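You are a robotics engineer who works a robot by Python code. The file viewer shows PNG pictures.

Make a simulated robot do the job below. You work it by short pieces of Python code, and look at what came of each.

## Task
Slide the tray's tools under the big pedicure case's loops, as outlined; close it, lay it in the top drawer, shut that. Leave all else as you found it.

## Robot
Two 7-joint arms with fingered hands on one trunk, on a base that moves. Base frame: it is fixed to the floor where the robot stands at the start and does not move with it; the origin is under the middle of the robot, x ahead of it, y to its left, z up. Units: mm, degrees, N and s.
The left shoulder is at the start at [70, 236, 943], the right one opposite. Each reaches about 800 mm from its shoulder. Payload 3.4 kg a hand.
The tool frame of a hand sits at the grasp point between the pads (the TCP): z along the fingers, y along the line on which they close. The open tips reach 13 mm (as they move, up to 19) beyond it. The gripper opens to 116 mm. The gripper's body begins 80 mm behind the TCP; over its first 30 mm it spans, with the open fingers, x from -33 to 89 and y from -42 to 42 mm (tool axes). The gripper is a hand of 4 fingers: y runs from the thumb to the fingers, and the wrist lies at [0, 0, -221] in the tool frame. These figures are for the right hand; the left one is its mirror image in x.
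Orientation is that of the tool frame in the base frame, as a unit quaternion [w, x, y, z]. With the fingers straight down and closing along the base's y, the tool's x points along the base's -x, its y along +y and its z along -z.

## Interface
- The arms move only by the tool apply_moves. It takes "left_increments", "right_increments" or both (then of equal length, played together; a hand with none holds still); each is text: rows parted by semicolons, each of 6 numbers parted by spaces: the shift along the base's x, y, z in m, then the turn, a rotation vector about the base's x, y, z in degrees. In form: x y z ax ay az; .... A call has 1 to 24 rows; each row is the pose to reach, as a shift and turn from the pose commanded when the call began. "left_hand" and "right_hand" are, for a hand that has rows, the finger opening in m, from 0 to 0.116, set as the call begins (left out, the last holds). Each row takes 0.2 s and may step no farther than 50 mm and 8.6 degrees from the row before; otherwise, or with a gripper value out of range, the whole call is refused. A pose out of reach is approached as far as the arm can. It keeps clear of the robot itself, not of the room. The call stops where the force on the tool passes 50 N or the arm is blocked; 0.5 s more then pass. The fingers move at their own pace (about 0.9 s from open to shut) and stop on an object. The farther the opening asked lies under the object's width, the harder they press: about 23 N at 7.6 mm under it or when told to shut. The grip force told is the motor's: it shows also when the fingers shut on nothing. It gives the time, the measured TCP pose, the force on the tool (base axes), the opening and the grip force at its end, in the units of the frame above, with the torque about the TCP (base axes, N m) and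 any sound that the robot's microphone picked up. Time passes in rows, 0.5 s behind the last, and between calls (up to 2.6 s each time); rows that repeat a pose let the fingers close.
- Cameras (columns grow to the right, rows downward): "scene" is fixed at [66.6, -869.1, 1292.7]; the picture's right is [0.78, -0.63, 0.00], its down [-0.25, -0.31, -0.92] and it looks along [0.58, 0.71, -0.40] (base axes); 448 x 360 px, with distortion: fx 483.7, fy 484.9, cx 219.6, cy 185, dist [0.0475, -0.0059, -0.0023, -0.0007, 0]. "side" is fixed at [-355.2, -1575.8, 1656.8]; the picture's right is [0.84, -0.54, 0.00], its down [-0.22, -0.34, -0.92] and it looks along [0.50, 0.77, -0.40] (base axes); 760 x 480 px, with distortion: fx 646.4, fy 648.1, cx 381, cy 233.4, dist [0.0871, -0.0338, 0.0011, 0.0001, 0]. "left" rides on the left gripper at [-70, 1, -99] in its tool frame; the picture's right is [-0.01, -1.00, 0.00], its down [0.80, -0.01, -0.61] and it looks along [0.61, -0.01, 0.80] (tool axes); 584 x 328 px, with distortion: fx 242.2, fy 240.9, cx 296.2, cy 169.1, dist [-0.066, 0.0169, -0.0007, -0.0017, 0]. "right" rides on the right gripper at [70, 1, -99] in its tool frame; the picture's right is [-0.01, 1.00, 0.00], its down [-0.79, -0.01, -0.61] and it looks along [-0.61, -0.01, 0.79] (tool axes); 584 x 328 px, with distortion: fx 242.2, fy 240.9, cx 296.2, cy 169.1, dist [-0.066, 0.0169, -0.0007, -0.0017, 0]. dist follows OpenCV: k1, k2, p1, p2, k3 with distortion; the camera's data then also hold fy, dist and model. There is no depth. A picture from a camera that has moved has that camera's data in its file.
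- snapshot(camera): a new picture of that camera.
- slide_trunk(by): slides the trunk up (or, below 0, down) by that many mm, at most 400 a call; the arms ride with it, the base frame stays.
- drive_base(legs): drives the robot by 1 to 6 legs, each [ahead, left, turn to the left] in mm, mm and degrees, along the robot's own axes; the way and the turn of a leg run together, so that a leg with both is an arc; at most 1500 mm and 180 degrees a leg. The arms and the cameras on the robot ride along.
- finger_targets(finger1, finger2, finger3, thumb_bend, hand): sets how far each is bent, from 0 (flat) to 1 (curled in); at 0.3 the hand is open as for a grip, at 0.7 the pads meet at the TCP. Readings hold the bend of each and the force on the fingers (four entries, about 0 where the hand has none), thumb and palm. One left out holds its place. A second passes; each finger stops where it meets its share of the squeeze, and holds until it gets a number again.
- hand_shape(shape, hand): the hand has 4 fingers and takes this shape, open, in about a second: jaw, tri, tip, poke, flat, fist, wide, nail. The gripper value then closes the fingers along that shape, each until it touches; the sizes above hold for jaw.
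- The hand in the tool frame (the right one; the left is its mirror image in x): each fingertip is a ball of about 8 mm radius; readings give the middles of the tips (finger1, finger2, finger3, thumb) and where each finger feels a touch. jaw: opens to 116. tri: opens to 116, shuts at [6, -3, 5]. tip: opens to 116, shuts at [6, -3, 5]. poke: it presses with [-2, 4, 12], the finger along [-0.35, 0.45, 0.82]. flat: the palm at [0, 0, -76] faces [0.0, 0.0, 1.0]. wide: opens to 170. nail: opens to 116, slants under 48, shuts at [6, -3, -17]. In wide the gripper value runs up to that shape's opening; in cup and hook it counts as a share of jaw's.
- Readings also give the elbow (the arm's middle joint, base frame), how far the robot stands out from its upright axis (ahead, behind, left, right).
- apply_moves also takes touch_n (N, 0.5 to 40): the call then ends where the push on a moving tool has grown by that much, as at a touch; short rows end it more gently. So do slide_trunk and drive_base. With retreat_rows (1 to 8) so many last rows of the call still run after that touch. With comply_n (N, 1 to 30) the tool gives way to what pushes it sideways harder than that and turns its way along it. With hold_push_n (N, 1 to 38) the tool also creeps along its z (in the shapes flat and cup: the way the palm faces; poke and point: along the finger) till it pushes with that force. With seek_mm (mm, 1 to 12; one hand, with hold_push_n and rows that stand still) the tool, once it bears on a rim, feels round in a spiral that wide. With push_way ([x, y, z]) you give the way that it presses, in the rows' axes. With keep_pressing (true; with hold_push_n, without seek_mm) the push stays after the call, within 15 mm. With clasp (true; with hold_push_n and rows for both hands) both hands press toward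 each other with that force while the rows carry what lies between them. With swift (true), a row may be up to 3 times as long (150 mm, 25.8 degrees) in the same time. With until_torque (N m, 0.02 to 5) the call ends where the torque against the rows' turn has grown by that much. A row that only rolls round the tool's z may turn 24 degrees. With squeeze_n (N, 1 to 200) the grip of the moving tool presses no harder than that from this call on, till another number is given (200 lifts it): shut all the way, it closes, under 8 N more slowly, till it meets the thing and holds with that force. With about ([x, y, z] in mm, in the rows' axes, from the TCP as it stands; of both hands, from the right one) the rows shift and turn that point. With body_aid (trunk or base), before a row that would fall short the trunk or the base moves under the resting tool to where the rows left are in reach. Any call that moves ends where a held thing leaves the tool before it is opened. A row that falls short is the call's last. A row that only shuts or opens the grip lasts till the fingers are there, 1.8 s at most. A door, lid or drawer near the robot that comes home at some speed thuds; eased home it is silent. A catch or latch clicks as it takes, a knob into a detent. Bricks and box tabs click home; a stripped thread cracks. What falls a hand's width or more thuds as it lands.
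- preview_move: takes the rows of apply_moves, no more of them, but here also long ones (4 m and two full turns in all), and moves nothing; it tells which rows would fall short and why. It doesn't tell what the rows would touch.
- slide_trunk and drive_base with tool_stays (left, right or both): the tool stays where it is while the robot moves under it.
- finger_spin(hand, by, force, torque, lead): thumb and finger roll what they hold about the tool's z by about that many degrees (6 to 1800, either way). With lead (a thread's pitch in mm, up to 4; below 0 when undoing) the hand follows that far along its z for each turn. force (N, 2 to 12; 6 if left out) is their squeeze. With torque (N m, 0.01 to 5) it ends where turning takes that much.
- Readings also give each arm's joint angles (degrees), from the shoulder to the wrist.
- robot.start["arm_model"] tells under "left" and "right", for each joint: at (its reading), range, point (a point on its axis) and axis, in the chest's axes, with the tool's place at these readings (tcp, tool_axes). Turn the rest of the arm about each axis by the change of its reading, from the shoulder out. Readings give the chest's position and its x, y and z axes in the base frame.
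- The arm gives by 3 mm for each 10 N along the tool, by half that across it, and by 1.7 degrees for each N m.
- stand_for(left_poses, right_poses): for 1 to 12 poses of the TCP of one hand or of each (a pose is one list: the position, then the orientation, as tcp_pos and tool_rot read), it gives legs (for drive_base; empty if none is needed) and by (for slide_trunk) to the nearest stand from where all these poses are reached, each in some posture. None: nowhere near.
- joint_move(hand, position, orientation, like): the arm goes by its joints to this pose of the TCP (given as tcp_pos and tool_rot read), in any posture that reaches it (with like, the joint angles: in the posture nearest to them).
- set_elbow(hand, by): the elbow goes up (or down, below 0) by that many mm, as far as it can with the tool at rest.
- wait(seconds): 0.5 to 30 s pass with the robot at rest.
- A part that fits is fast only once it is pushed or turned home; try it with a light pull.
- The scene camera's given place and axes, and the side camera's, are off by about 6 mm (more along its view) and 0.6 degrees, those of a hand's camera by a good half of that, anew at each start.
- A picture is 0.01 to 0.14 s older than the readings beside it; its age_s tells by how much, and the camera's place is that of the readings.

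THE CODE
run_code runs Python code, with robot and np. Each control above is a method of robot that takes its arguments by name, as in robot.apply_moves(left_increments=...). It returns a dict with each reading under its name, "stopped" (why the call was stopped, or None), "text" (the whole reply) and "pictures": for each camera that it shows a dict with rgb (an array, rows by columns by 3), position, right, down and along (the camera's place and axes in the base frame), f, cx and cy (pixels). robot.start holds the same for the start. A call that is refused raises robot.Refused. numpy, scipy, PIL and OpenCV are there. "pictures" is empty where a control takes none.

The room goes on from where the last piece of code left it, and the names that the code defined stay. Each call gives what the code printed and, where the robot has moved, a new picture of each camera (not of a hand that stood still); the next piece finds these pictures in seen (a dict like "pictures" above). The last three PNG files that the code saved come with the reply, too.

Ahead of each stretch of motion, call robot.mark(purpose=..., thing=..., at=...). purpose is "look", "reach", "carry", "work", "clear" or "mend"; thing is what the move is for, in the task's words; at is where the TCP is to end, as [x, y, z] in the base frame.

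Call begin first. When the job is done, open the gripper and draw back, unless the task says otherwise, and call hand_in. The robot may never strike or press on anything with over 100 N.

Request:
begin()

```text
The code runs in /workdir/runs/start0.
t: 0.0
left_tcp_pos: [572.7, 156.2, 953.7]
left_tool_rot: [-0.001, 0.0, 1.0, 0.0]
left_force: [-0.3, -0.7, 0.5]
left_wrist_torque: [-0.03, -0.02, -0.04]
left_finger_gap: 116.1
left_grip_force: 0.0
left_shape: jaw
left_bend: [0.3, 0.3, 0.3, 0.3]
left_finger forces: [0.0, 0.0, 0.0, 0.1, 0.1, 0.0]
left_fingertips: [[-19.2, 65.9, 5.0], [19.3, 65.9, 4.4], [18.8, -65.9, 6.4], [-19.1, -66.1, 5.1]]
left_joint angles: [111.1, 14.5, -79.7, 44.0, -86.4, 115.3, -57.8]
left_elbow: [320.9, 276.1, 1046.6]
right_tcp_pos: [362.1, -193.6, 936.0]
right_tool_rot: [-0.001, 0.0, 1.0, 0.001]
right_force: [-0.6, -0.2, 0.6]
right_wrist_torque: [0.0, -0.01, 0.01]
right_finger_gap: 115.9
right_grip_force: 0.2
right_shape: jaw
right_bend: [0.3, 0.3, 0.3, 0.3]
right_finger forces: [0.0, 0.0, 0.0, 0.0, 0.1, 0.0]
right_fingertips: [[18.9, 65.5, 5.4], [-19.1, 66.0, 5.2], [-19.6, -65.3, 4.9], [18.5, -65.5, 5.4]]
right_joint angles: [110.5, 52.5, -71.5, 113.8, -62.3, 115.2, 159.7]
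right_elbow: [241.8, -437.3, 1017.1]
trunk travel left (down, up): [-450.0, 490.0]
robot x, y, heading: [-0.9, 2.1, -0.0]
stands out: [667.0, 263.0, 346.0, 507.0]
chest position: [2.8, 0.3, 943.3]
chest axes: [[1.0, 0.0, -0.003], [0.0, 1.0, 0.0005], [0.003, -0.0005, 1.0]]
at 0 s; pictures: scene, right, left, side
```

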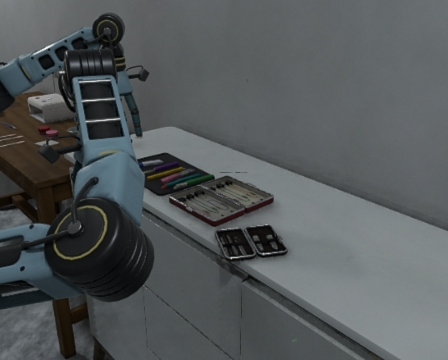

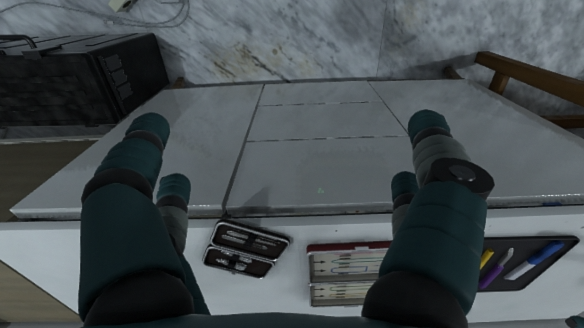

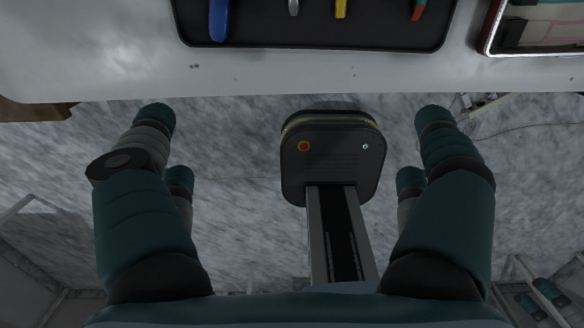

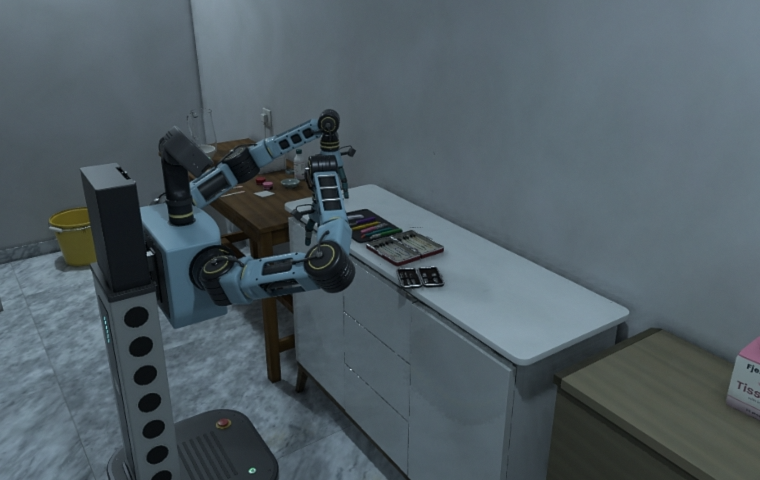

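```python
from PIL import Image
import cv2, json
print(robot.start.keys())
P=robot.start['pictures']
for k,v in P.items():
    print(k,{a:(b if a!='rgb' else b.shape) for a,b in v.items()})
def crop(pic,box,s,name):
    im=Image.fromarray(pic['rgb'] if isinstance(pic,dict) else pic).crop(box)
    im=im.resize((int(im.width*s),int(im.height*s)),Image.BICUBIC); im.save(name); return im
crop(P['scene'],(120,130,320,300),6,'a.png')
crop(P['side'],(310,180,480,320),7,'b.png')
crop(P['right'],(180,190,584,328),3.5,'c.png')
print(robot.start['arm_model'])
```

```text
dict_keys(['stopped', 'text', 't', 'left_tcp_pos', 'left_tool_rot', 'left_force', 'left_wrist_torque', 'left_finger_gap', 'left_grip_force', 'left_shape', 'left_bend', 'left_finger forces', 'left_fingertips', 'left_joint angles', 'left_elbow', 'right_tcp_pos', 'right_tool_rot', 'right_force', 'right_wrist_torque', 'right_finger_gap', 'right_grip_force', 'right_shape', 'right_bend', 'right_finger forces', 'right_fingertips', 'right_joint angles', 'right_elbow', 'trunk travel left (down, up)', 'robot x, y, heading', 'stands out', 'chest position', 'chest axes', 'pictures', 'arm_model'])
scene {'position': array([  66.6, -869.1, 1292.7]), 'right': array([ 0.7781, -0.6282,  0.    ]), 'down': array([-0.2486, -0.308 , -0.9183]), 'along': array([ 0.5769,  0.7146, -0.3958]), 'f': 483.7, 'cx': 219.6, 'cy': 185.0, 'fy': 484.9, 'dist': array([ 0.0475, -0.0059, -0.0023, -0.0007,  0.    ]), 'model': 'radial', 'age_s': 0.135, 'rgb': (360, 448, 3)}
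right {'position': array([ 293.6, -192.5, 1036.3]), 'right': array([0.0081, 1.    , 0.0023]), 'down': array([ 0.7957, -0.0079,  0.6056]), 'along': array([ 0.6056, -0.003 , -0.7958]), 'f': 242.2, 'cx': 296.2, 'cy': 169.1, 'fy': 240.9, 'dist': array([-0.066 ,  0.0169, -0.0007, -0.0017,  0.    ]), 'model': 'radial', 'age_s': 0.116, 'rgb': (328, 584, 3)}
left {'position': array([ 640.9,  154.1, 1052.9]), 'right': array([ 7.8e-03, -1.0e+00, -3.0e-04]), 'down': array([-0.7948, -0.0065,  0.6068]), 'along': array([-0.6068, -0.0045, -0.7948]), 'f': 242.2, 'cx': 296.2, 'cy': 169.1, 'fy': 240.9, 'dist': array([-0.066 ,  0.0169, -0.0007, -0.0017,  0.    ]), 'model': 'radial', 'age_s': 0.141, 'rgb': (328, 584, 3)}
side {'position': array([ -355.2, -1575.8,  1656.8]), 'right': array([ 0.841, -0.541,  0.   ]), 'down': array([-0.2177, -0.3384, -0.9155]), 'along': array([ 0.4953,  0.7699, -0.4024]), 'f': 646.4, 'cx': 381.0, 'cy': 233.4, 'fy': 648.1, 'dist': array([ 0.0871, -0.0338,  0.0011,  0.0001,  0.    ]), 'model': 'radial', 'age_s': 0.123, 'rgb': (480, 760, 3)}
{'left': {'at': [111.08, 14.52, -79.67, 44.02, -86.4, 115.26, -57.82], 'range': [[-66.0, 170.0], [-23.0, 147.0], [-147.0, 147.0], [2.0, 144.0], [-164.0, 164.0], [-115.0, 115.0], [-172.0, 172.0]], 'point': [[67.2, 169.7, 0.2], [67.2, 236.6, 0.2], [141.2, 257.1, 29.0], [318.7, 277.9, 103.5], [407.4, 255.7, 147.0], [564.9, 156.4, 235.9], [565.2, 156.4, 180.9]], 'axis': [[0.0, -1.0, 0.0005], [-0.3625, 0.0005, 0.932], [-0.9022, -0.2508, -0.3508], [0.3985, -0.174, -0.9005], [-0.7633, 0.4814, -0.4308], [0.5325, 0.8464, 0.0023], [-0.0051, 0.0005, 1.0]], 'slides': [False, False, False, False, False, False, False], 'tcp': [566.0, 156.3, 14.5], 'tool_axes': [[-1.0, -0.0001, -0.0051], [-0.0001, 1.0, -0.0005], [0.0051, -0.0005, -1.0]]}, 'right':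 {'at': [110.48, 52.51, -71.53, 113.8, -62.27, 115.18, 159.69], 'range': [[-66.0, 170.0], [-23.0, 147.0], [-147.0, 147.0], [2.0, 144.0], [-164.0, 164.0], [-115.0, 115.0], [-172.0, 172.0]], 'point': [[67.2, -168.7, 0.4], [67.2, -235.6, 0.4], [113.9, -300.7, 18.1], [239.9, -436.0, 75.3], [292.1, -367.8, 128.9], [356.5, -192.6, 217.1], [356.7, -192.6, 162.1]], 'axis': [[0.0, -1.0, 0.0005], [0.3526, -0.0005, -0.9358], [0.5695, -0.7934, 0.215], [-0.5697, -0.1924, 0.799], [0.3124, 0.8486, 0.427], [-0.9379, 0.3468, -0.0029], [0.0034, 0.0006, -1.0]], 'slides': [False, False, False, False, False, False, False], 'tcp': [357.3, -192.5, -4.4], 'tool_axes': [[-1.0, -0.0003, -0.0034], [-0.0003, 1.0, 0.0006], [0.0034, 0.0006, -1.0]]}}
at 0 s; pictures: a.png, b.png, c.png
```

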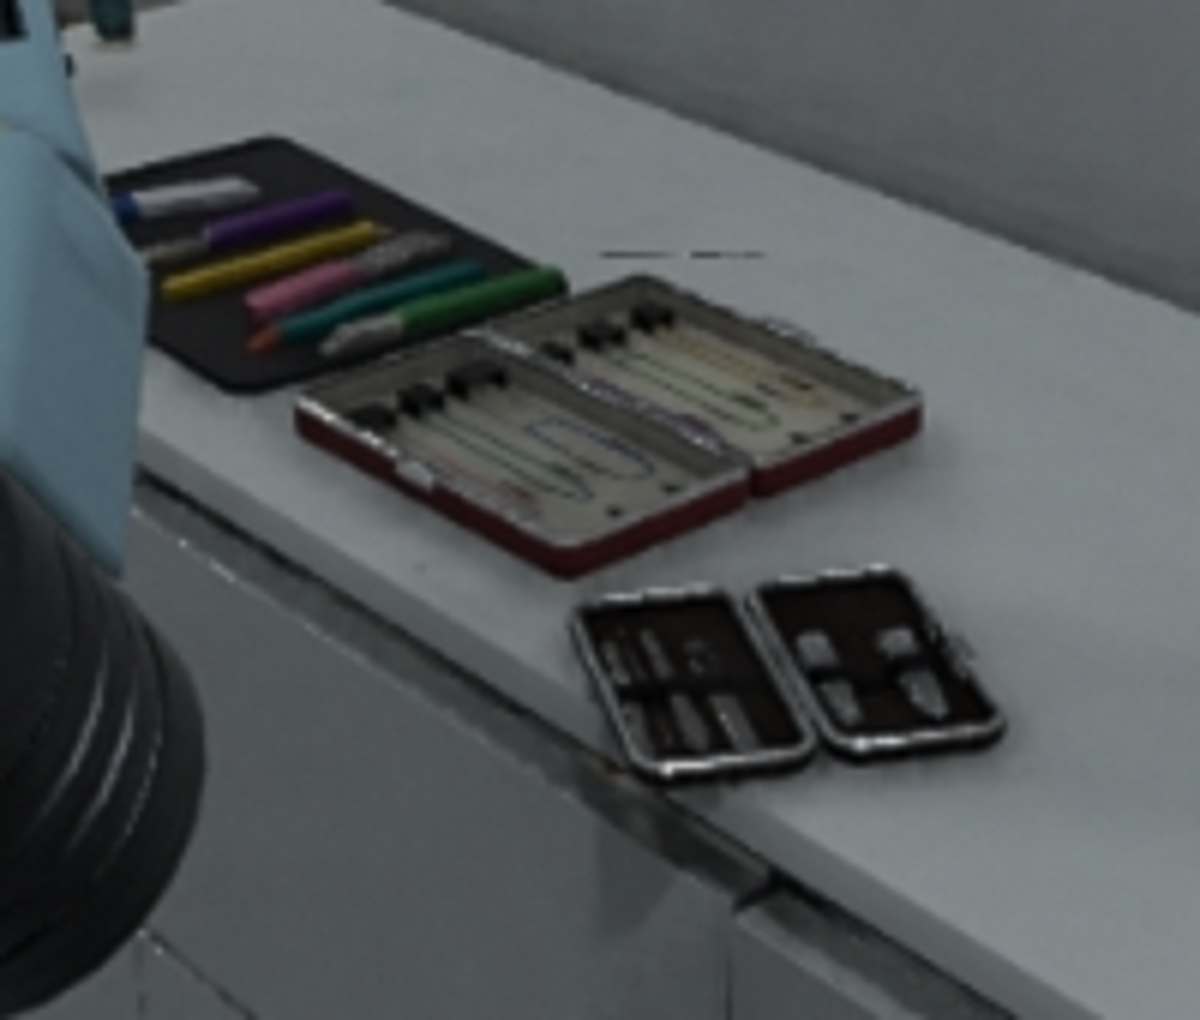

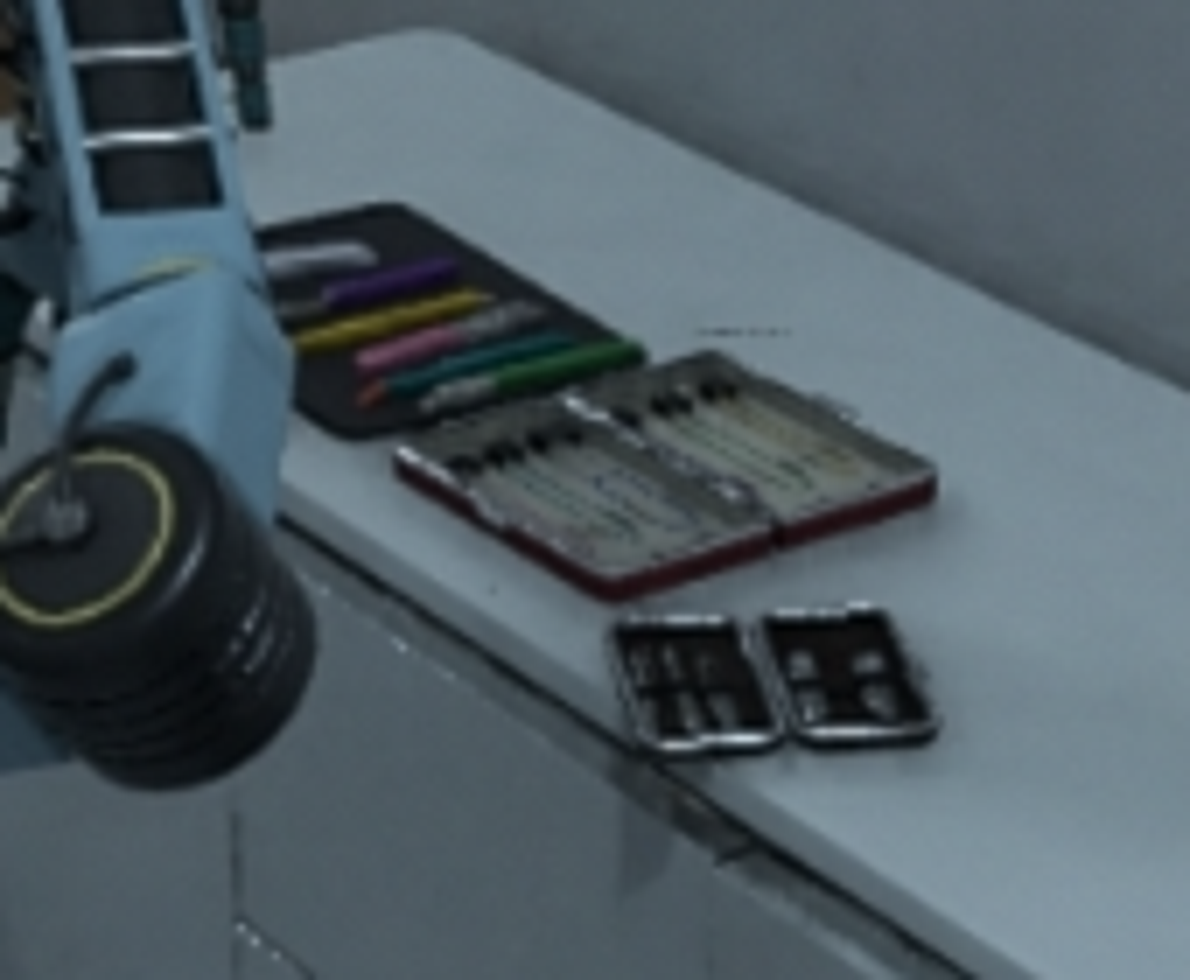

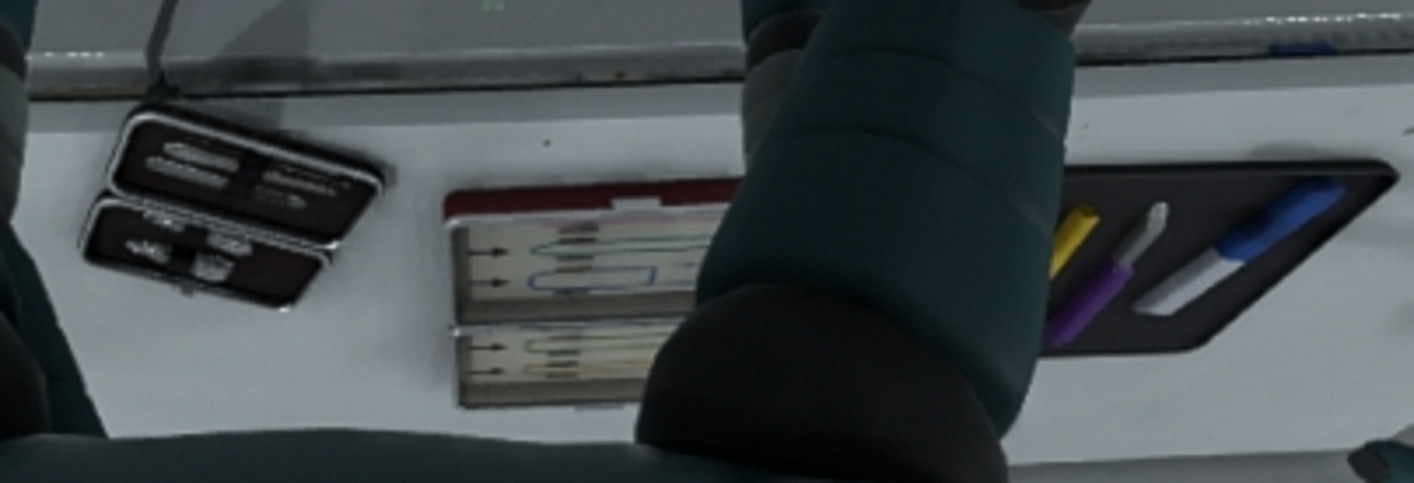

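```python
from scipy.spatial.transform import Rotation as Rot
np.set_printoptions(precision=1,suppress=True,linewidth=160)
def Kof(p): return np.array([[p['f'],0,p['cx']],[0,p['fy'],p['cy']],[0,0,1.]])
def Rcam(p):
    R=np.array([p['right'],p['down'],p['along']],float).T
    u,_,vt=np.linalg.svd(R); return u@vt
def ray(p,uv):
    n=cv2.undistortPoints(np.array([[uv]],float),Kof(p),np.array(p['dist'],float))[0,0]
    d=Rcam(p)@np.array([n[0],n[1],1.]); return np.array(p['position'],float),d/np.linalg.norm(d)
def onz(p,uv,z):
    o,d=ray(p,uv); return o+d*(z-o[2])/d[2]
def onplane(p,uv,ax,val):
    o,d=ray(p,uv); return o+d*(val-o[ax])/d[ax]
def proj(p,X):
    X=np.atleast_2d(np.array(X,float)); c=(X-p['position'])@Rcam(p)
    uv,_=cv2.projectPoints(c.reshape(-1,1,3),np.zeros(3),np.zeros(3),Kof(p),np.array(p['dist'],float)); return uv.reshape(-1,2)
def tri(obs):
    A=np.zeros((3,3));b=np.zeros(3);rs=[]
    for p,uv in obs:
        o,d=ray(p,uv);M=np.eye(3)-np.outer(d,d);A+=M;b+=M@o;rs.append((o,M))
    X=np.linalg.solve(A,b); return X,[round(float(np.linalg.norm(M@(X-o))),1) for o,M in rs]
def ortho(p,z,xr,yr,s=4,name=None,gain=1.0,grid=20,gamma=1.0):
    # top view: up = +x, left = +y
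    xs=np.arange(xr[1],xr[0],-1/s); ys=np.arange(yr[1],yr[0],-1/s)
    Y,X=np.meshgrid(ys,xs); pts=np.stack([X,Y,np.full_like(X,z)],-1).reshape(-1,3)
    c=(pts-p['position'])@Rcam(p); x=c[:,0]/c[:,2]; y=c[:,1]/c[:,2]
    k1,k2,p1,p2,k3=p['dist']; r2=x*x+y*y; f=1+k1*r2+k2*r2*r2
    xd=x*f+2*p1*x*y+p2*(r2+2*x*x); yd=y*f+p1*(r2+2*y*y)+2*p2*x*y
    u=(p['f']*xd+p['cx']); v=(p['fy']*yd+p['cy']); bad=(c[:,2]<=0)|(r2>3.5); u[bad]=-10
    im=cv2.remap(p['rgb'],u.reshape(X.shape).astype(np.float32),v.reshape(X.shape).astype(np.float32),cv2.INTER_CUBIC)
    im=(np.clip((im/255.)**gamma*gain,0,1)*255).astype(np.uint8).copy()
    if grid:
        for gx in range(int(np.ceil(xr[0]/grid))*grid,int(xr[1])+1,grid):
            r=int((xr[1]-gx)*s); cv2.line(im,(0,r),(12,r),(255,255,0),1); cv2.putText(im,str(gx),(14,r+4),0,0.4,(255,255,0),1)
            for gy in range(int(np.ceil(yr[0]/grid))*grid,int(yr[1])+1,grid):
                cv2.circle(im,(int((yr[1]-gy)*s),r),1,(255,0,0),-1)
        for gy in range(int(np.ceil(yr[0]/grid))*grid,int(yr[1])+1,grid):
            cc=int((yr[1]-gy)*s); cv2.line(im,(cc,0),(cc,10),(255,255,0),1); cv2.putText(im,str(gy),(cc-12,22),0,0.4,(255,255,0),1)
    if name: Image.fromarray(im).save(name)
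    return im
S=P['scene'];D=P['side'];Rr=P['right'];L=P['left']
sc=lambda u,v:(120+u/6-.5,130+v/6-.5); sd=lambda u,v:(310+u/7-.5,180+v/7-.5); rc=lambda u,v:(180+u/3.5-.5,190+v/3.5-.5)
print('case near right top',tri([(S,sc(565,548)),(D,sd(610,578)),(Rr,rc(447,222))]))
print('case far right top',tri([(S,sc(922,397)),(D,sd(936,470)),(Rr,rc(459,407))]))
print('hinge right',tri([(S,sc(750,470)),(D,sd(778,520)),(Rr,rc(455,330))]))
print('case near left top',tri([(S,sc(298,398)),(D,sd(396,450)),(L,(486,53))]))
print('case near right bottom',tri([(S,sc(568,578)),(D,sd(612,602)),(Rr,rc(447,192))]))
print('spot',tri([(S,sc(421,567)),(D,sd(494,589)),(Rr,rc(547,143))]))
print('teal tip',tri([(S,sc(250,348)),(D,sd(360,403)),(L,(415,18))]))
print('yellow end',tri([(S,sc(165,291)),(Rr,rc(1090,210)),(L,(341,16))]))
print('blue end',tri([(Rr,rc(1335,185)),(L,(218,39))]))
crop(L,(140,0,584,120),3,'a.png')
```

```text
case near right top (array([ 603.4, -178.8,  829.9]), [7.2, 9.1, 2.0])
case far right top (array([ 781.6, -169.1,  831.3]), [7.8, 9.4, 2.2])
hinge right (array([ 692.6, -173.5,  831.1]), [6.1, 8.5, 2.7])
case near left top (array([600.2, -16. , 826.4]), [10.0, 9.9, 0.2])
case near right bottom (array([ 604.8, -177.9,  816.7]), [8.1, 7.9, 0.2])
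spot (array([ 572.3, -137.5,  815.3]), [7.8, 8.5, 0.7])
teal tip (array([623.4,  53.2, 817.5]), [9.3, 9.9, 0.8])
yellow end (array([625.5, 117.3, 825.1]), [5.1, 4.4, 1.1])
blue end (array([605.5, 221.5, 824.2]), [1.2, 1.2])
at 0 s; pictures: a.png
```

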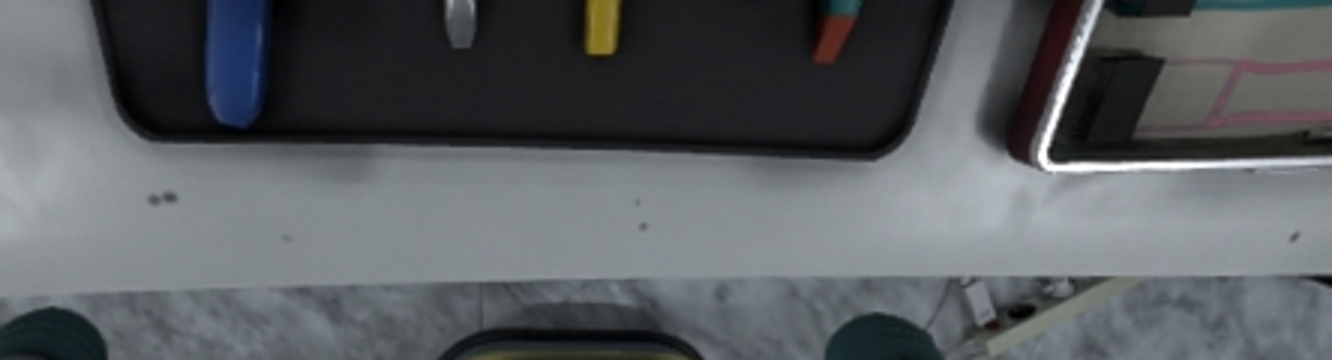

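```python
ortho(S,820,(540,860),(-320,280),2.5,'a.png',gain=1.8)
ortho(Rr,820,(540,860),(-320,280),2.5,'b.png',gain=1.8)
ortho(L,817,(500,700),(-200,400),2.5,'c.png',gain=1.8)
```

```text
at 0 s; pictures: a.png, b.png, c.png
```

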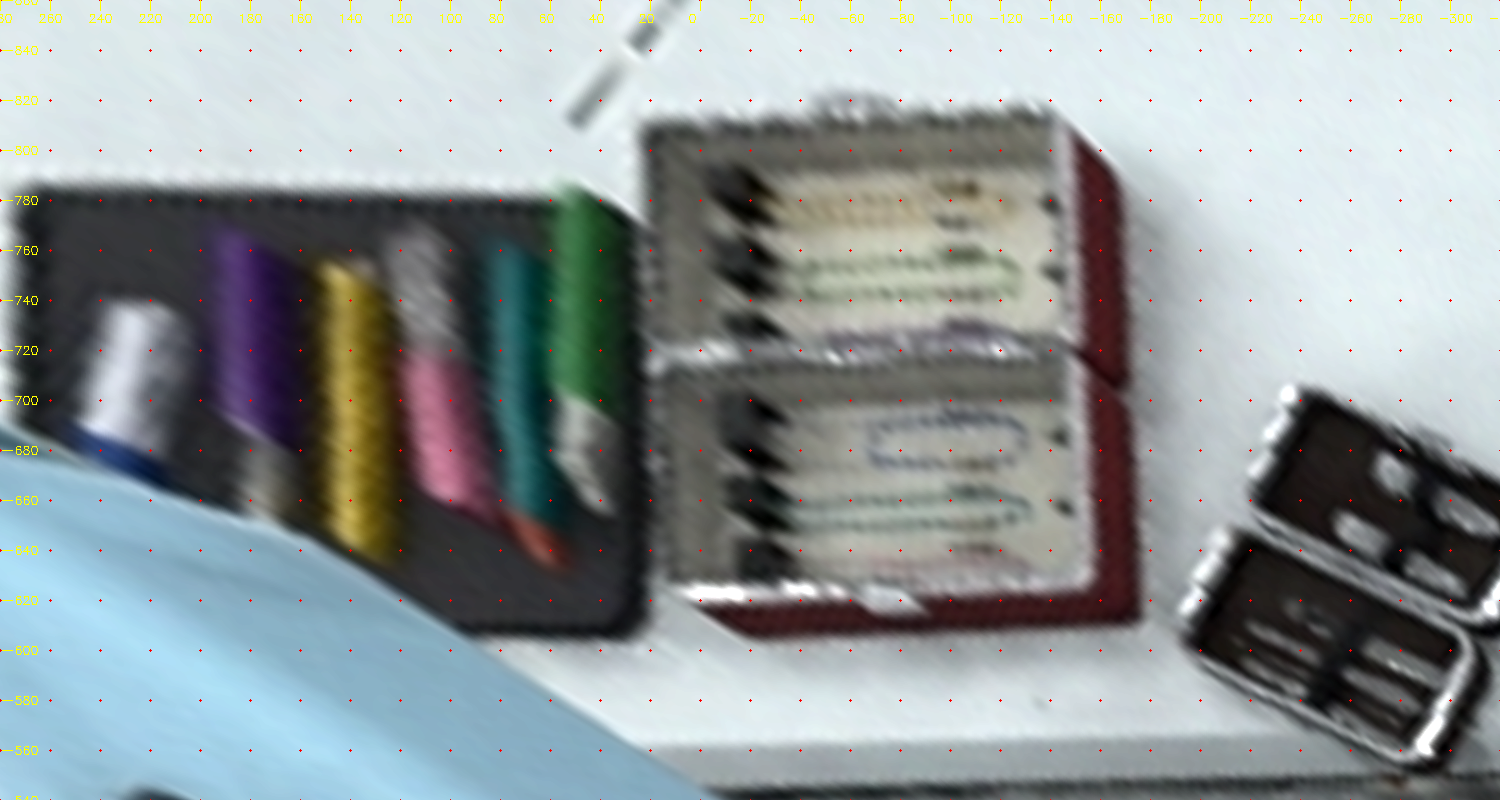

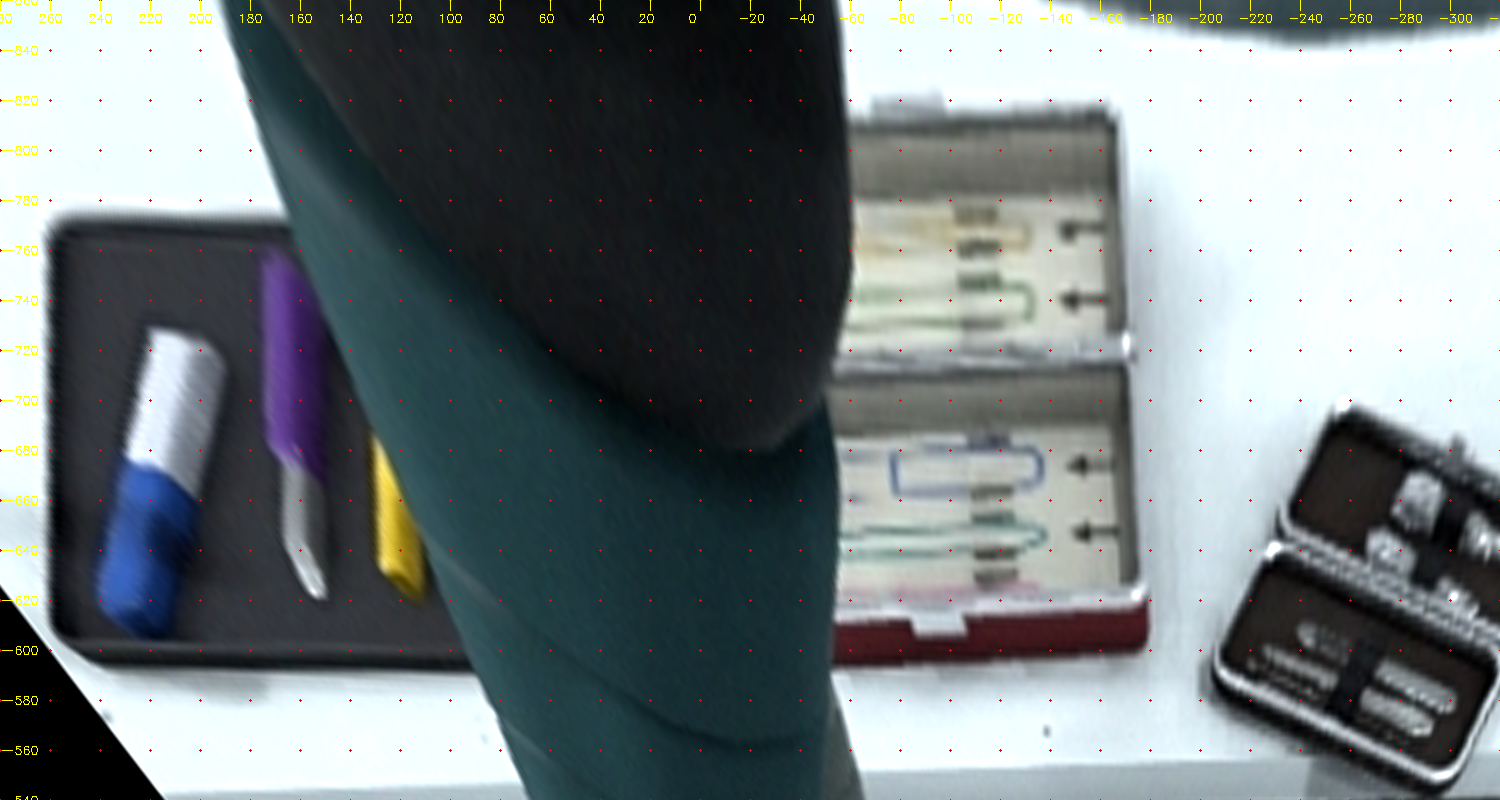

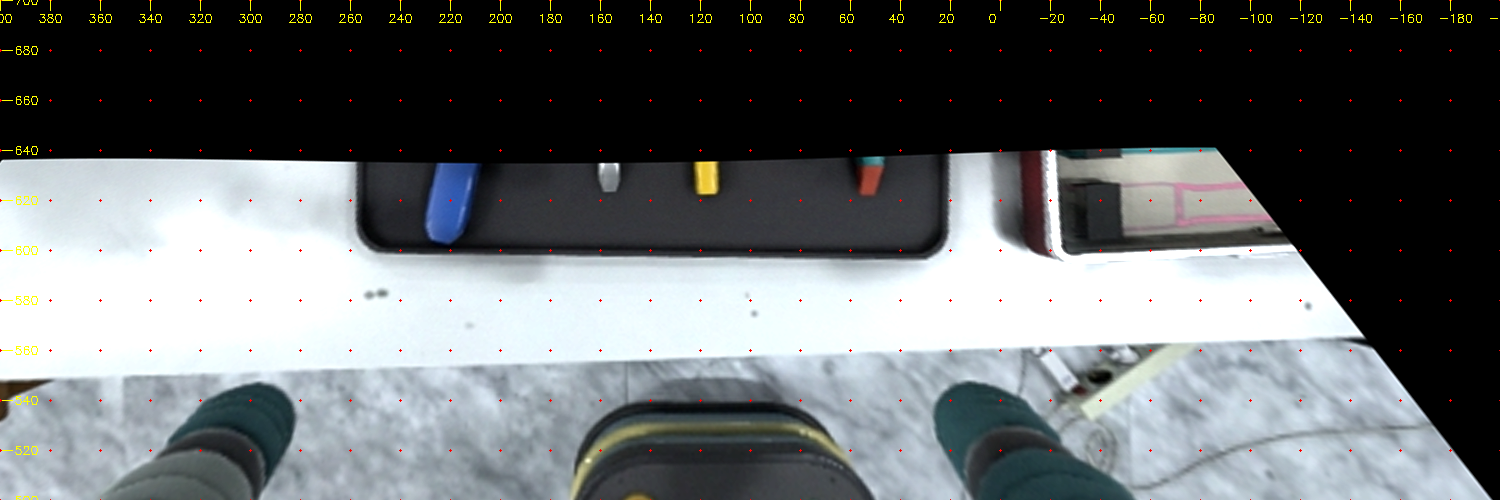

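```python
lc=lambda u,v:(140+u/3-.5,v/3-.5)
print('spot L/R',tri([(L,lc(1295,236)),(Rr,rc(547,143))]))
for z in (0,150,250): print('base front',z,onz(L,(333,110),z),onz(L,(283,130),z),onz(L,(386,130),z))
print('base button',tri([(L,(303,146)),(D,(224,424))]),tri([(L,(365,146)),(D,(252,470))]))
for n,uv in dict(tl=(224,213),a=(246,141),b=(257,106),c=(264,85),d=(408,136),e=(384,102),f=(368,81)).items():
    print(n,onplane(Rr,uv,0,570))
print('corner a',tri([(Rr,(246,141)),(D,(410,362))]),tri([(Rr,(257,106)),(D,(409,421))]),tri([(Rr,(384,102)),(D,(344,364))]))
crop(Rr,(100,60,500,240),3.5,'a.png')
im=crop(S,(80,190,330,360),5,'b.png')
crop(D,(270,240,560,480),4,'c.png')
```

```text
spot L/R (array([ 577.2, -134.8,  809.7]), [2.6, 2.6])
base front 0 [184.4 -19.6   0. ] [ 77.5 214.3   0. ] [  83.7 -291.8    0. ]
base front 150 [249.4   5.1 150. ] [157.8 205.7 150. ] [ 163.  -228.3  150. ]
base front 250 [292.8  21.6 250. ] [211.3 200.  250. ] [ 216.  -185.9  250. ]
base button (array([134. , 124. , 238.8]), [0.9, 0.9]) (array([ 134.5, -119.7,  241.2]), [4.5, 4.5])
tl [ 570.  -304.8  783.5]
a [ 570.  -306.   567.2]
b [ 570.  -307.   367.3]
c [ 570.  -306.7  176.8]
d [570.   66.9 548.7]
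e [570.   72.  340.8]
f [570.   73.6 135.3]
corner a (array([ 565.6, -305. ,  566.6]), [4.1, 4.1]) (array([ 567.4, -306.8,  358. ]), [6.1, 6.1]) (array([563.3,  75.4, 336.4]), [8.3, 8.3])
at 0 s; pictures: a.png, b.png, c.png
```

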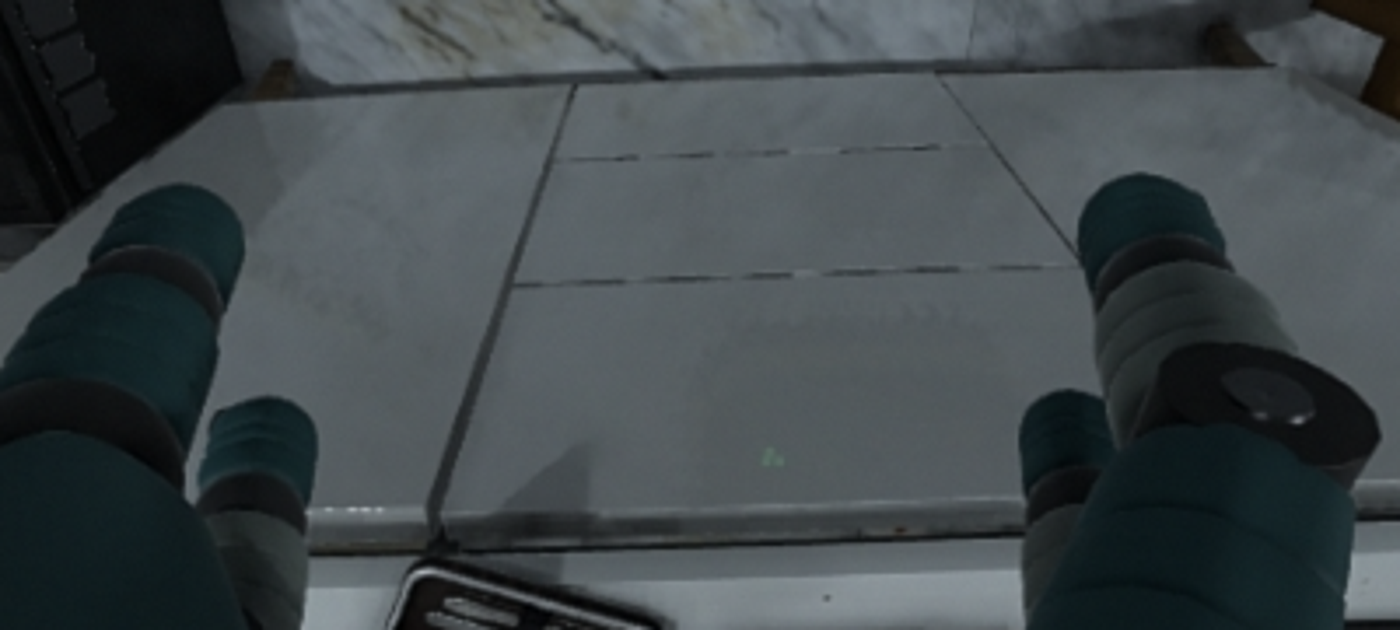

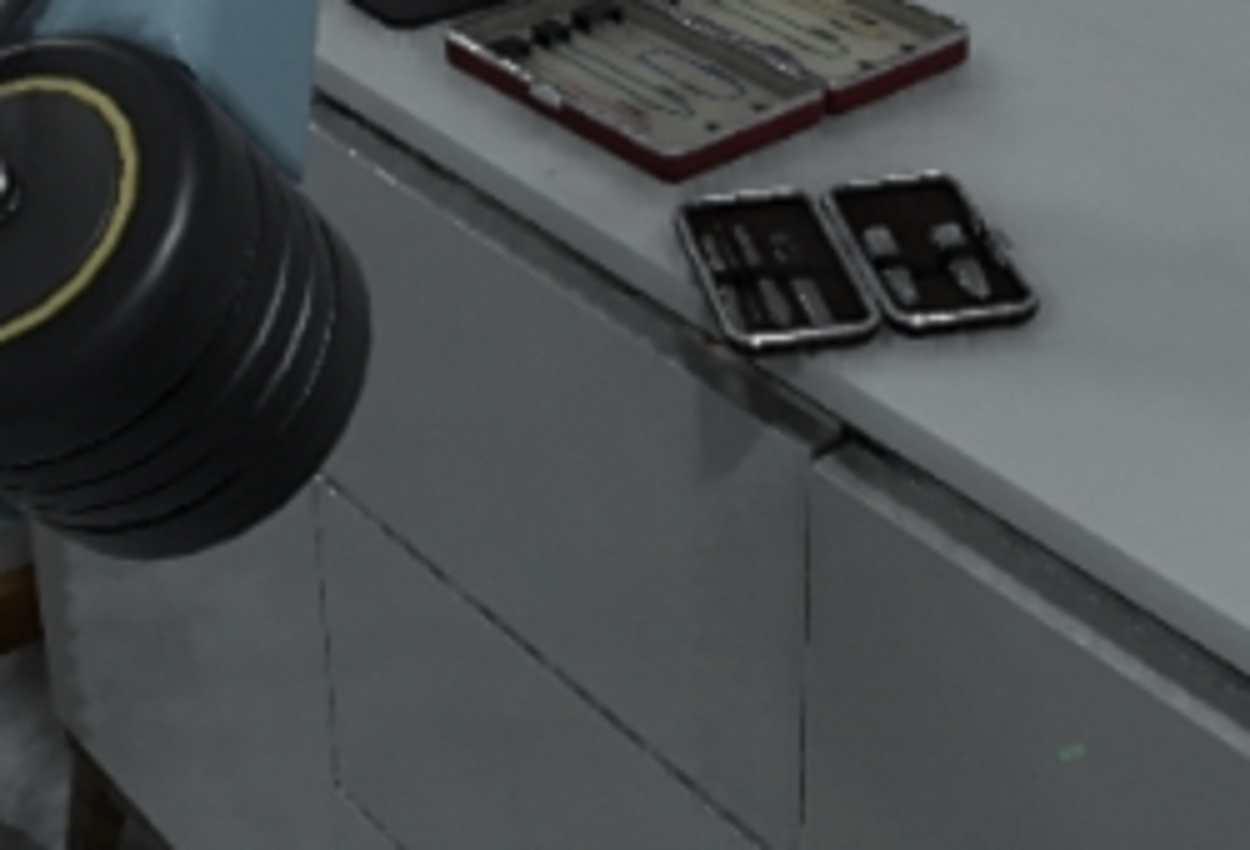

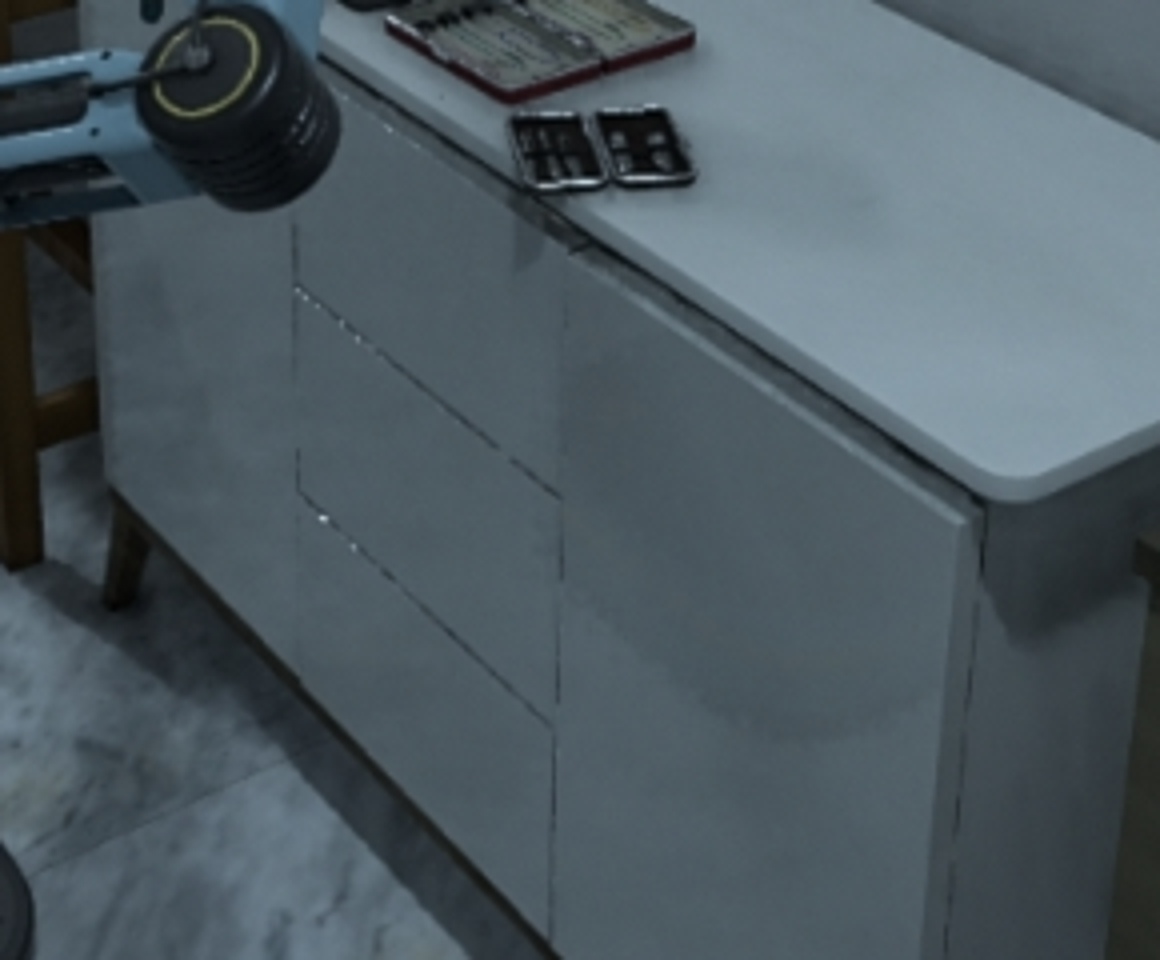

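```python
from scipy.optimize import least_squares
AM=robot.start['arm_model']
def fk(hand,q,chest=None,Rc=np.eye(3)):
    m=AM[hand]; R=np.eye(3); t=np.zeros(3); pts=[]
    for i in range(7):
        a=np.array(m['axis'][i]);a/=np.linalg.norm(a); p=np.array(m['point'][i])
        pts.append(R@p+t)
        Ri=Rot.from_rotvec(a*np.radians(q[i]-m['at'][i])).as_matrix()
        t=R@(p-Ri@p)+t; R=R@Ri
    tcp=R@np.array(m['tcp'])+t; Rt=R@np.array(m['tool_axes']).T
    if chest is not None:
        tcp=Rc@tcp+chest; Rt=Rc@Rt; pts=[Rc@p+chest for p in pts]
    return tcp,Rt,pts
def Rdown(yaw,tilt=None):
    R=Rot.from_euler('z',yaw,degrees=True).as_matrix()@np.diag([-1.,1,-1])
    return R
def quat(R): return Rot.from_matrix(R).as_quat()[[3,0,1,2]]
def Rq(q): return Rot.from_quat(np.array(q)[[1,2,3,0]]).as_matrix()
def ik(hand,pos,R,chest,q0=None,w=0.02):
    m=AM[hand]; lo,hi=np.array(m['range']).T; q0=np.array(m['at'] if q0 is None else q0,float)
    def f(q):
        t,Rt,_=fk(hand,q,chest)
        return np.r_[t-pos,Rot.from_matrix(Rt@R.T).as_rotvec()*300,w*(q-q0)]
    r=least_squares(f,np.clip(q0,lo+1.01,hi-1.01),bounds=(lo+1,hi-1))
    return r.x,np.linalg.norm(r.fun[:6])
chest=np.array([200.,0,1080])
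for hand in('right',):
  for pos,yaw in [((640,220,820),0),((740,165,820),0),((740,165,820),180),((740,30,820),180),((740,30,820),0),((665,95,820),0),((770,-120,820),90),((615,-120,820),90),((770,-120,820),-90),((615,-120,820),-90)]:
    best=[]
    for q7 in (-150,-50,50,150):
        q0=np.array(AM[hand]['at']);q0[6]=q7
        q,e=ik(hand,np.array(pos,float),Rdown(yaw),chest,q0); best.append((round(e,1),q.round(0)))
    best.sort(key=lambda a:a[0]); print(hand,pos,yaw,best[0])
for hand in('left',):
  for pos,yaw in [((640,220,820),0),((740,165,820),0),((740,165,820),180),((740,30,820),180),((740,30,820),0),((665,95,820),0),((770,-120,820),90),((615,-120,820),90),((770,-120,820),-90),((615,-120,820),-90)]:
    best=[]
    for q7 in (-150,-50,50,150):
        q0=np.array(AM[hand]['at']);q0[6]=q7
        q,e=ik(hand,np.array(pos,float),Rdown(yaw),chest,q0); best.append((round(e,1),q.round(0)))
    best.sort(key=lambda a:a[0]); print(hand,pos,yaw,best[0])
```

```text
right (640, 220, 820) 0 (np.float64(38.2), array([ 84., -22., -90.,  51., -96.,  84., 163.]))
right (740, 165, 820) 0 (np.float64(42.0), array([ 85., -22., -90.,  33., -94.,  82., 145.]))
right (740, 165, 820) 180 (np.float64(42.0), array([ 85., -22., -90.,  33., -94.,  82., -35.]))
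right (740, 30, 820) 180 (np.float64(0.0), array([ 88.,  -2., -95.,  52., -88.,  85., -36.]))
right (740, 30, 820) 0 (np.float64(0.0), array([ 88.,  -2., -95.,  52., -89.,  85., 144.]))
right (665, 95, 820) 0 (np.float64(0.0), array([ 88.,  -6., -95.,  65., -90.,  85., 160.]))
right (770, -120, 820) 90 (np.float64(0.0), array([ 87.,  21., -93.,  65., -91.,  86.,  44.]))
right (615, -120, 820) 90 (np.float64(0.0), array([ 82.,  42., -89., 113., -97.,  89.,  71.]))
right (770, -120, 820) -90 (np.float64(0.0), array([  87.,   21.,  -93.,   65.,  -91.,   85., -136.]))
right (615, -120, 820) -90 (np.float64(0.0), array([  85.,   42.,  -91.,  113.,  -95.,   87., -109.]))
left (640, 220, 820) 0 (np.float64(0.0), array([ 84.,  57., -90., 111., -95.,  87., -36.]))
left (740, 165, 820) 0 (np.float64(0.0), array([ 82.,  34., -86.,  80., -96.,  89., -44.]))
left (740, 165, 820) 180 (np.float64(0.0), array([  79.,   33.,  -80.,   80., -100.,   92.,  136.]))
left (740, 30, 820) 180 (np.float64(0.0), array([  78.,   10.,  -79.,   65., -104.,   93.,  143.]))
left (740, 30, 820) 0 (np.float64(0.0), array([ 82.,  11., -86.,  65., -98.,  90., -36.]))
left (665, 95, 820) 0 (np.float64(0.0), array([ 80.,  32., -85.,  98., -98.,  91., -25.]))
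left (770, -120, 820) 90 (np.float64(33.6), array([ 85., -22., -90.,  24., -94.,  83.,  47.]))
left (615, -120, 820) 90 (np.float64(0.0), array([  81.,   -7.,  -87.,   72., -100.,   91.,   79.]))
left (770, -120, 820) -90 (np.float64(33.7), array([  85.,  -22.,  -90.,   24.,  -94.,   83., -133.]))
left (615, -120, 820) -90 (np.float64(0.0), array([  84.,   -7.,  -90.,   72.,  -96.,   89., -100.]))
at 0 s; pictures: none, as the robot has not moved
```

```python
for uv in [(178,128),(300,178),(440,233)]: print('far edge scene',onz(S,uv,812))
for uv in [(372,185),(500,250),(628,311),(525,361),(285,204)]: print('edge side',onz(D,uv,812))
poses=[((625,225,880),0),((625,225,820),0),((745,165,820),180),((745,165,880),180),((745,30,820),180),((665,95,820),0),((770,-140,820),90),((770,-80,820),90),((615,-140,820),90),((800,-90,820),0)]
for ch in [(200,120,1043),(220,100,1043),(200,150,1043),(220,130,1043),(180,150,1043)]:
    print(ch)
    for pos,yaw in poses:
        q0=np.array([87,10,-93,65,-90,88,150-yaw]);q,e=ik('right',np.array(pos,float),Rdown(yaw),np.array(ch,float),q0); print('  ',pos,yaw,round(e,1),q.round(0))
```

```text
far edge scene [966.4 473.5 812. ]
far edge scene [958.2 -96.9 812. ]
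far edge scene [ 960.  -473.4  812. ]
edge side [908.9 454.3 812. ]
edge side [ 922.9 -262.2  812. ]
edge side [ 947.  -705.3  812. ]
edge side [ 573.2 -726.5  812. ]
edge side [535.4 450.  812. ]
(200, 120, 1043)
   (625, 225, 880) 0 0.0 [ 96.  -5. -87.  73. -85.  95. 168.]
   (625, 225, 820) 0 0.0 [ 90.  -4. -91.  75. -89.  89. 169.]
   (745, 165, 820) 180 0.0 [ 90.  -6. -91.  46. -89.  89. -38.]
   (745, 165, 880) 180 0.0 [ 96.  -7. -88.  44. -87.  95. -39.]
   (745, 30, 820) 180 0.0 [ 90.  21. -91.  72. -89.  89. -39.]
   (665, 95, 820) 0 0.0 [ 90.  20. -91.  90. -90.  89. 160.]
   (770, -140, 820) 90 0.0 [ 90.  40. -91.  71. -89.  89.  31.]
   (770, -80, 820) 90 0.0 [ 90.  33. -91.  71. -89.  89.  37.]
   (615, -140, 820) 90 0.0 [ 90.  67. -91. 118. -90.  90.  51.]
   (800, -90, 820) 0 0.0 [ 90.  28. -91.  58. -89.  89. 120.]
(220, 100, 1043)
   (625, 225, 880) 0 0.0 [101.  -8. -91.  73. -79.  91. 171.]
   (625, 225, 820) 0 0.0 [ 100.   -8. -101.   75.  -77.   81.  171.]
   (745, 165, 820) 180 0.0 [ 90.  -7. -91.  50. -89.  89. -33.]
   (745, 165, 880) 180 0.0 [ 96.  -8. -88.  48. -86.  95. -34.]
   (745, 30, 820) 180 0.0 [ 90.  21. -91.  77. -89.  89. -34.]
   (665, 95, 820) 0 0.0 [ 90.  17. -91.  92. -90.  89. 165.]
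   (770, -140, 820) 90 0.0 [ 90.  42. -91.  79. -89.  89.  37.]
   (770, -80, 820) 90 0.0 [ 90.  34. -91.  78. -89.  89.  43.]
   (615, -140, 820) 90 0.0 [ 90.  67. -91. 123. -90.  90.  56.]
   (800, -90, 820) 0 0.0 [ 90.  30. -91.  66. -89.  89. 126.]
(200, 150, 1043)
   (625, 225, 880) 0 0.0 [ 96.   2. -87.  81. -85.  95. 169.]
   (625, 225, 820) 0 0.0 [ 90.   2. -91.  82. -90.  89. 170.]
   (745, 165, 820) 180 0.0 [ 90.   1. -91.  54. -89.  89. -37.]
   (745, 165, 880) 180 0.0 [ 96.   0. -88.  53. -86.  95. -37.]
   (745, 30, 820) 180 0.0 [ 90.  26. -91.  75. -89.  89. -41.]
   (665, 95, 820) 0 0.0 [ 90.  25. -91.  94. -90.  89. 158.]
   (770, -140, 820) 90 0.0 [ 90.  43. -91.  70. -89.  89.  27.]
   (770, -80, 820) 90 0.0 [ 90.  37. -91.  71. -89.  89.  34.]
   (615, -140, 820) 90 0.0 [ 90.  71. -91. 117. -90.  90.  45.]
   (800, -90, 820) 0 0.0 [ 90.  31. -91.  58. -89.  89. 117.]
(220, 130, 1043)
   (625, 225, 880) 0 0.0 [106.  -1. -96.  81. -73.  86. 171.]
   (625, 225, 820) 0 0.0 [  75.   -3.  -75.   82. -108.  103.  171.]
   (745, 165, 820) 180 0.0 [ 90.   0. -91.  58. -89.  89. -32.]
   (745, 165, 880) 180 0.0 [ 96.  -0. -88.  57. -86.  95. -32.]
   (745, 30, 820) 180 0.0 [ 90.  26. -91.  81. -89.  89. -36.]
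   (665, 95, 820) 0 0.0 [ 90.  23. -91.  96. -90.  89. 163.]
   (770, -140, 820) 90 0.0 [ 90.  45. -91.  78. -89.  89.  33.]
   (770, -80, 820) 90 0.0 [ 90.  38. -91.  78. -89.  89.  40.]
   (615, -140, 820) 90 0.0 [ 90.  72. -91. 122. -90.  90.  51.]
   (800, -90, 820) 0 0.0 [ 90.  34. -91.  67. -89.  89. 123.]
(180, 150, 1043)
   (625, 225, 880) 0 0.0 [ 96.   1. -87.  75. -85.  95. 165.]
   (625, 225, 820) 0 0.0 [ 90.   1. -91.  76. -89.  89. 165.]
   (745, 165, 820) 180 0.0 [ 90.  -4. -91.  43. -89.  89. -43.]
   (745, 165, 880) 180 0.0 [ 96.  -5. -88.  41. -87.  95. -44.]
   (745, 30, 820) 180 0.0 [ 90.  23. -91.  68. -89.  89. -45.]
   (665, 95, 820) 0 0.0 [ 90.  23. -91.  88. -89.  89. 155.]
   (770, -140, 820) 90 0.0 [ 90.  38. -91.  61. -89.  89.  23.]
   (770, -80, 820) 90 0.0 [ 90.  32. -91.  63. -89.  89.  30.]
   (615, -140, 820) 90 0.0 [ 90.  68. -91. 112. -90.  90.  44.]
   (800, -90, 820) 0 0.0 [ 90.  25. -91.  47. -89.  89. 112.]
at 0 s; pictures: none, as the robot has not moved
```

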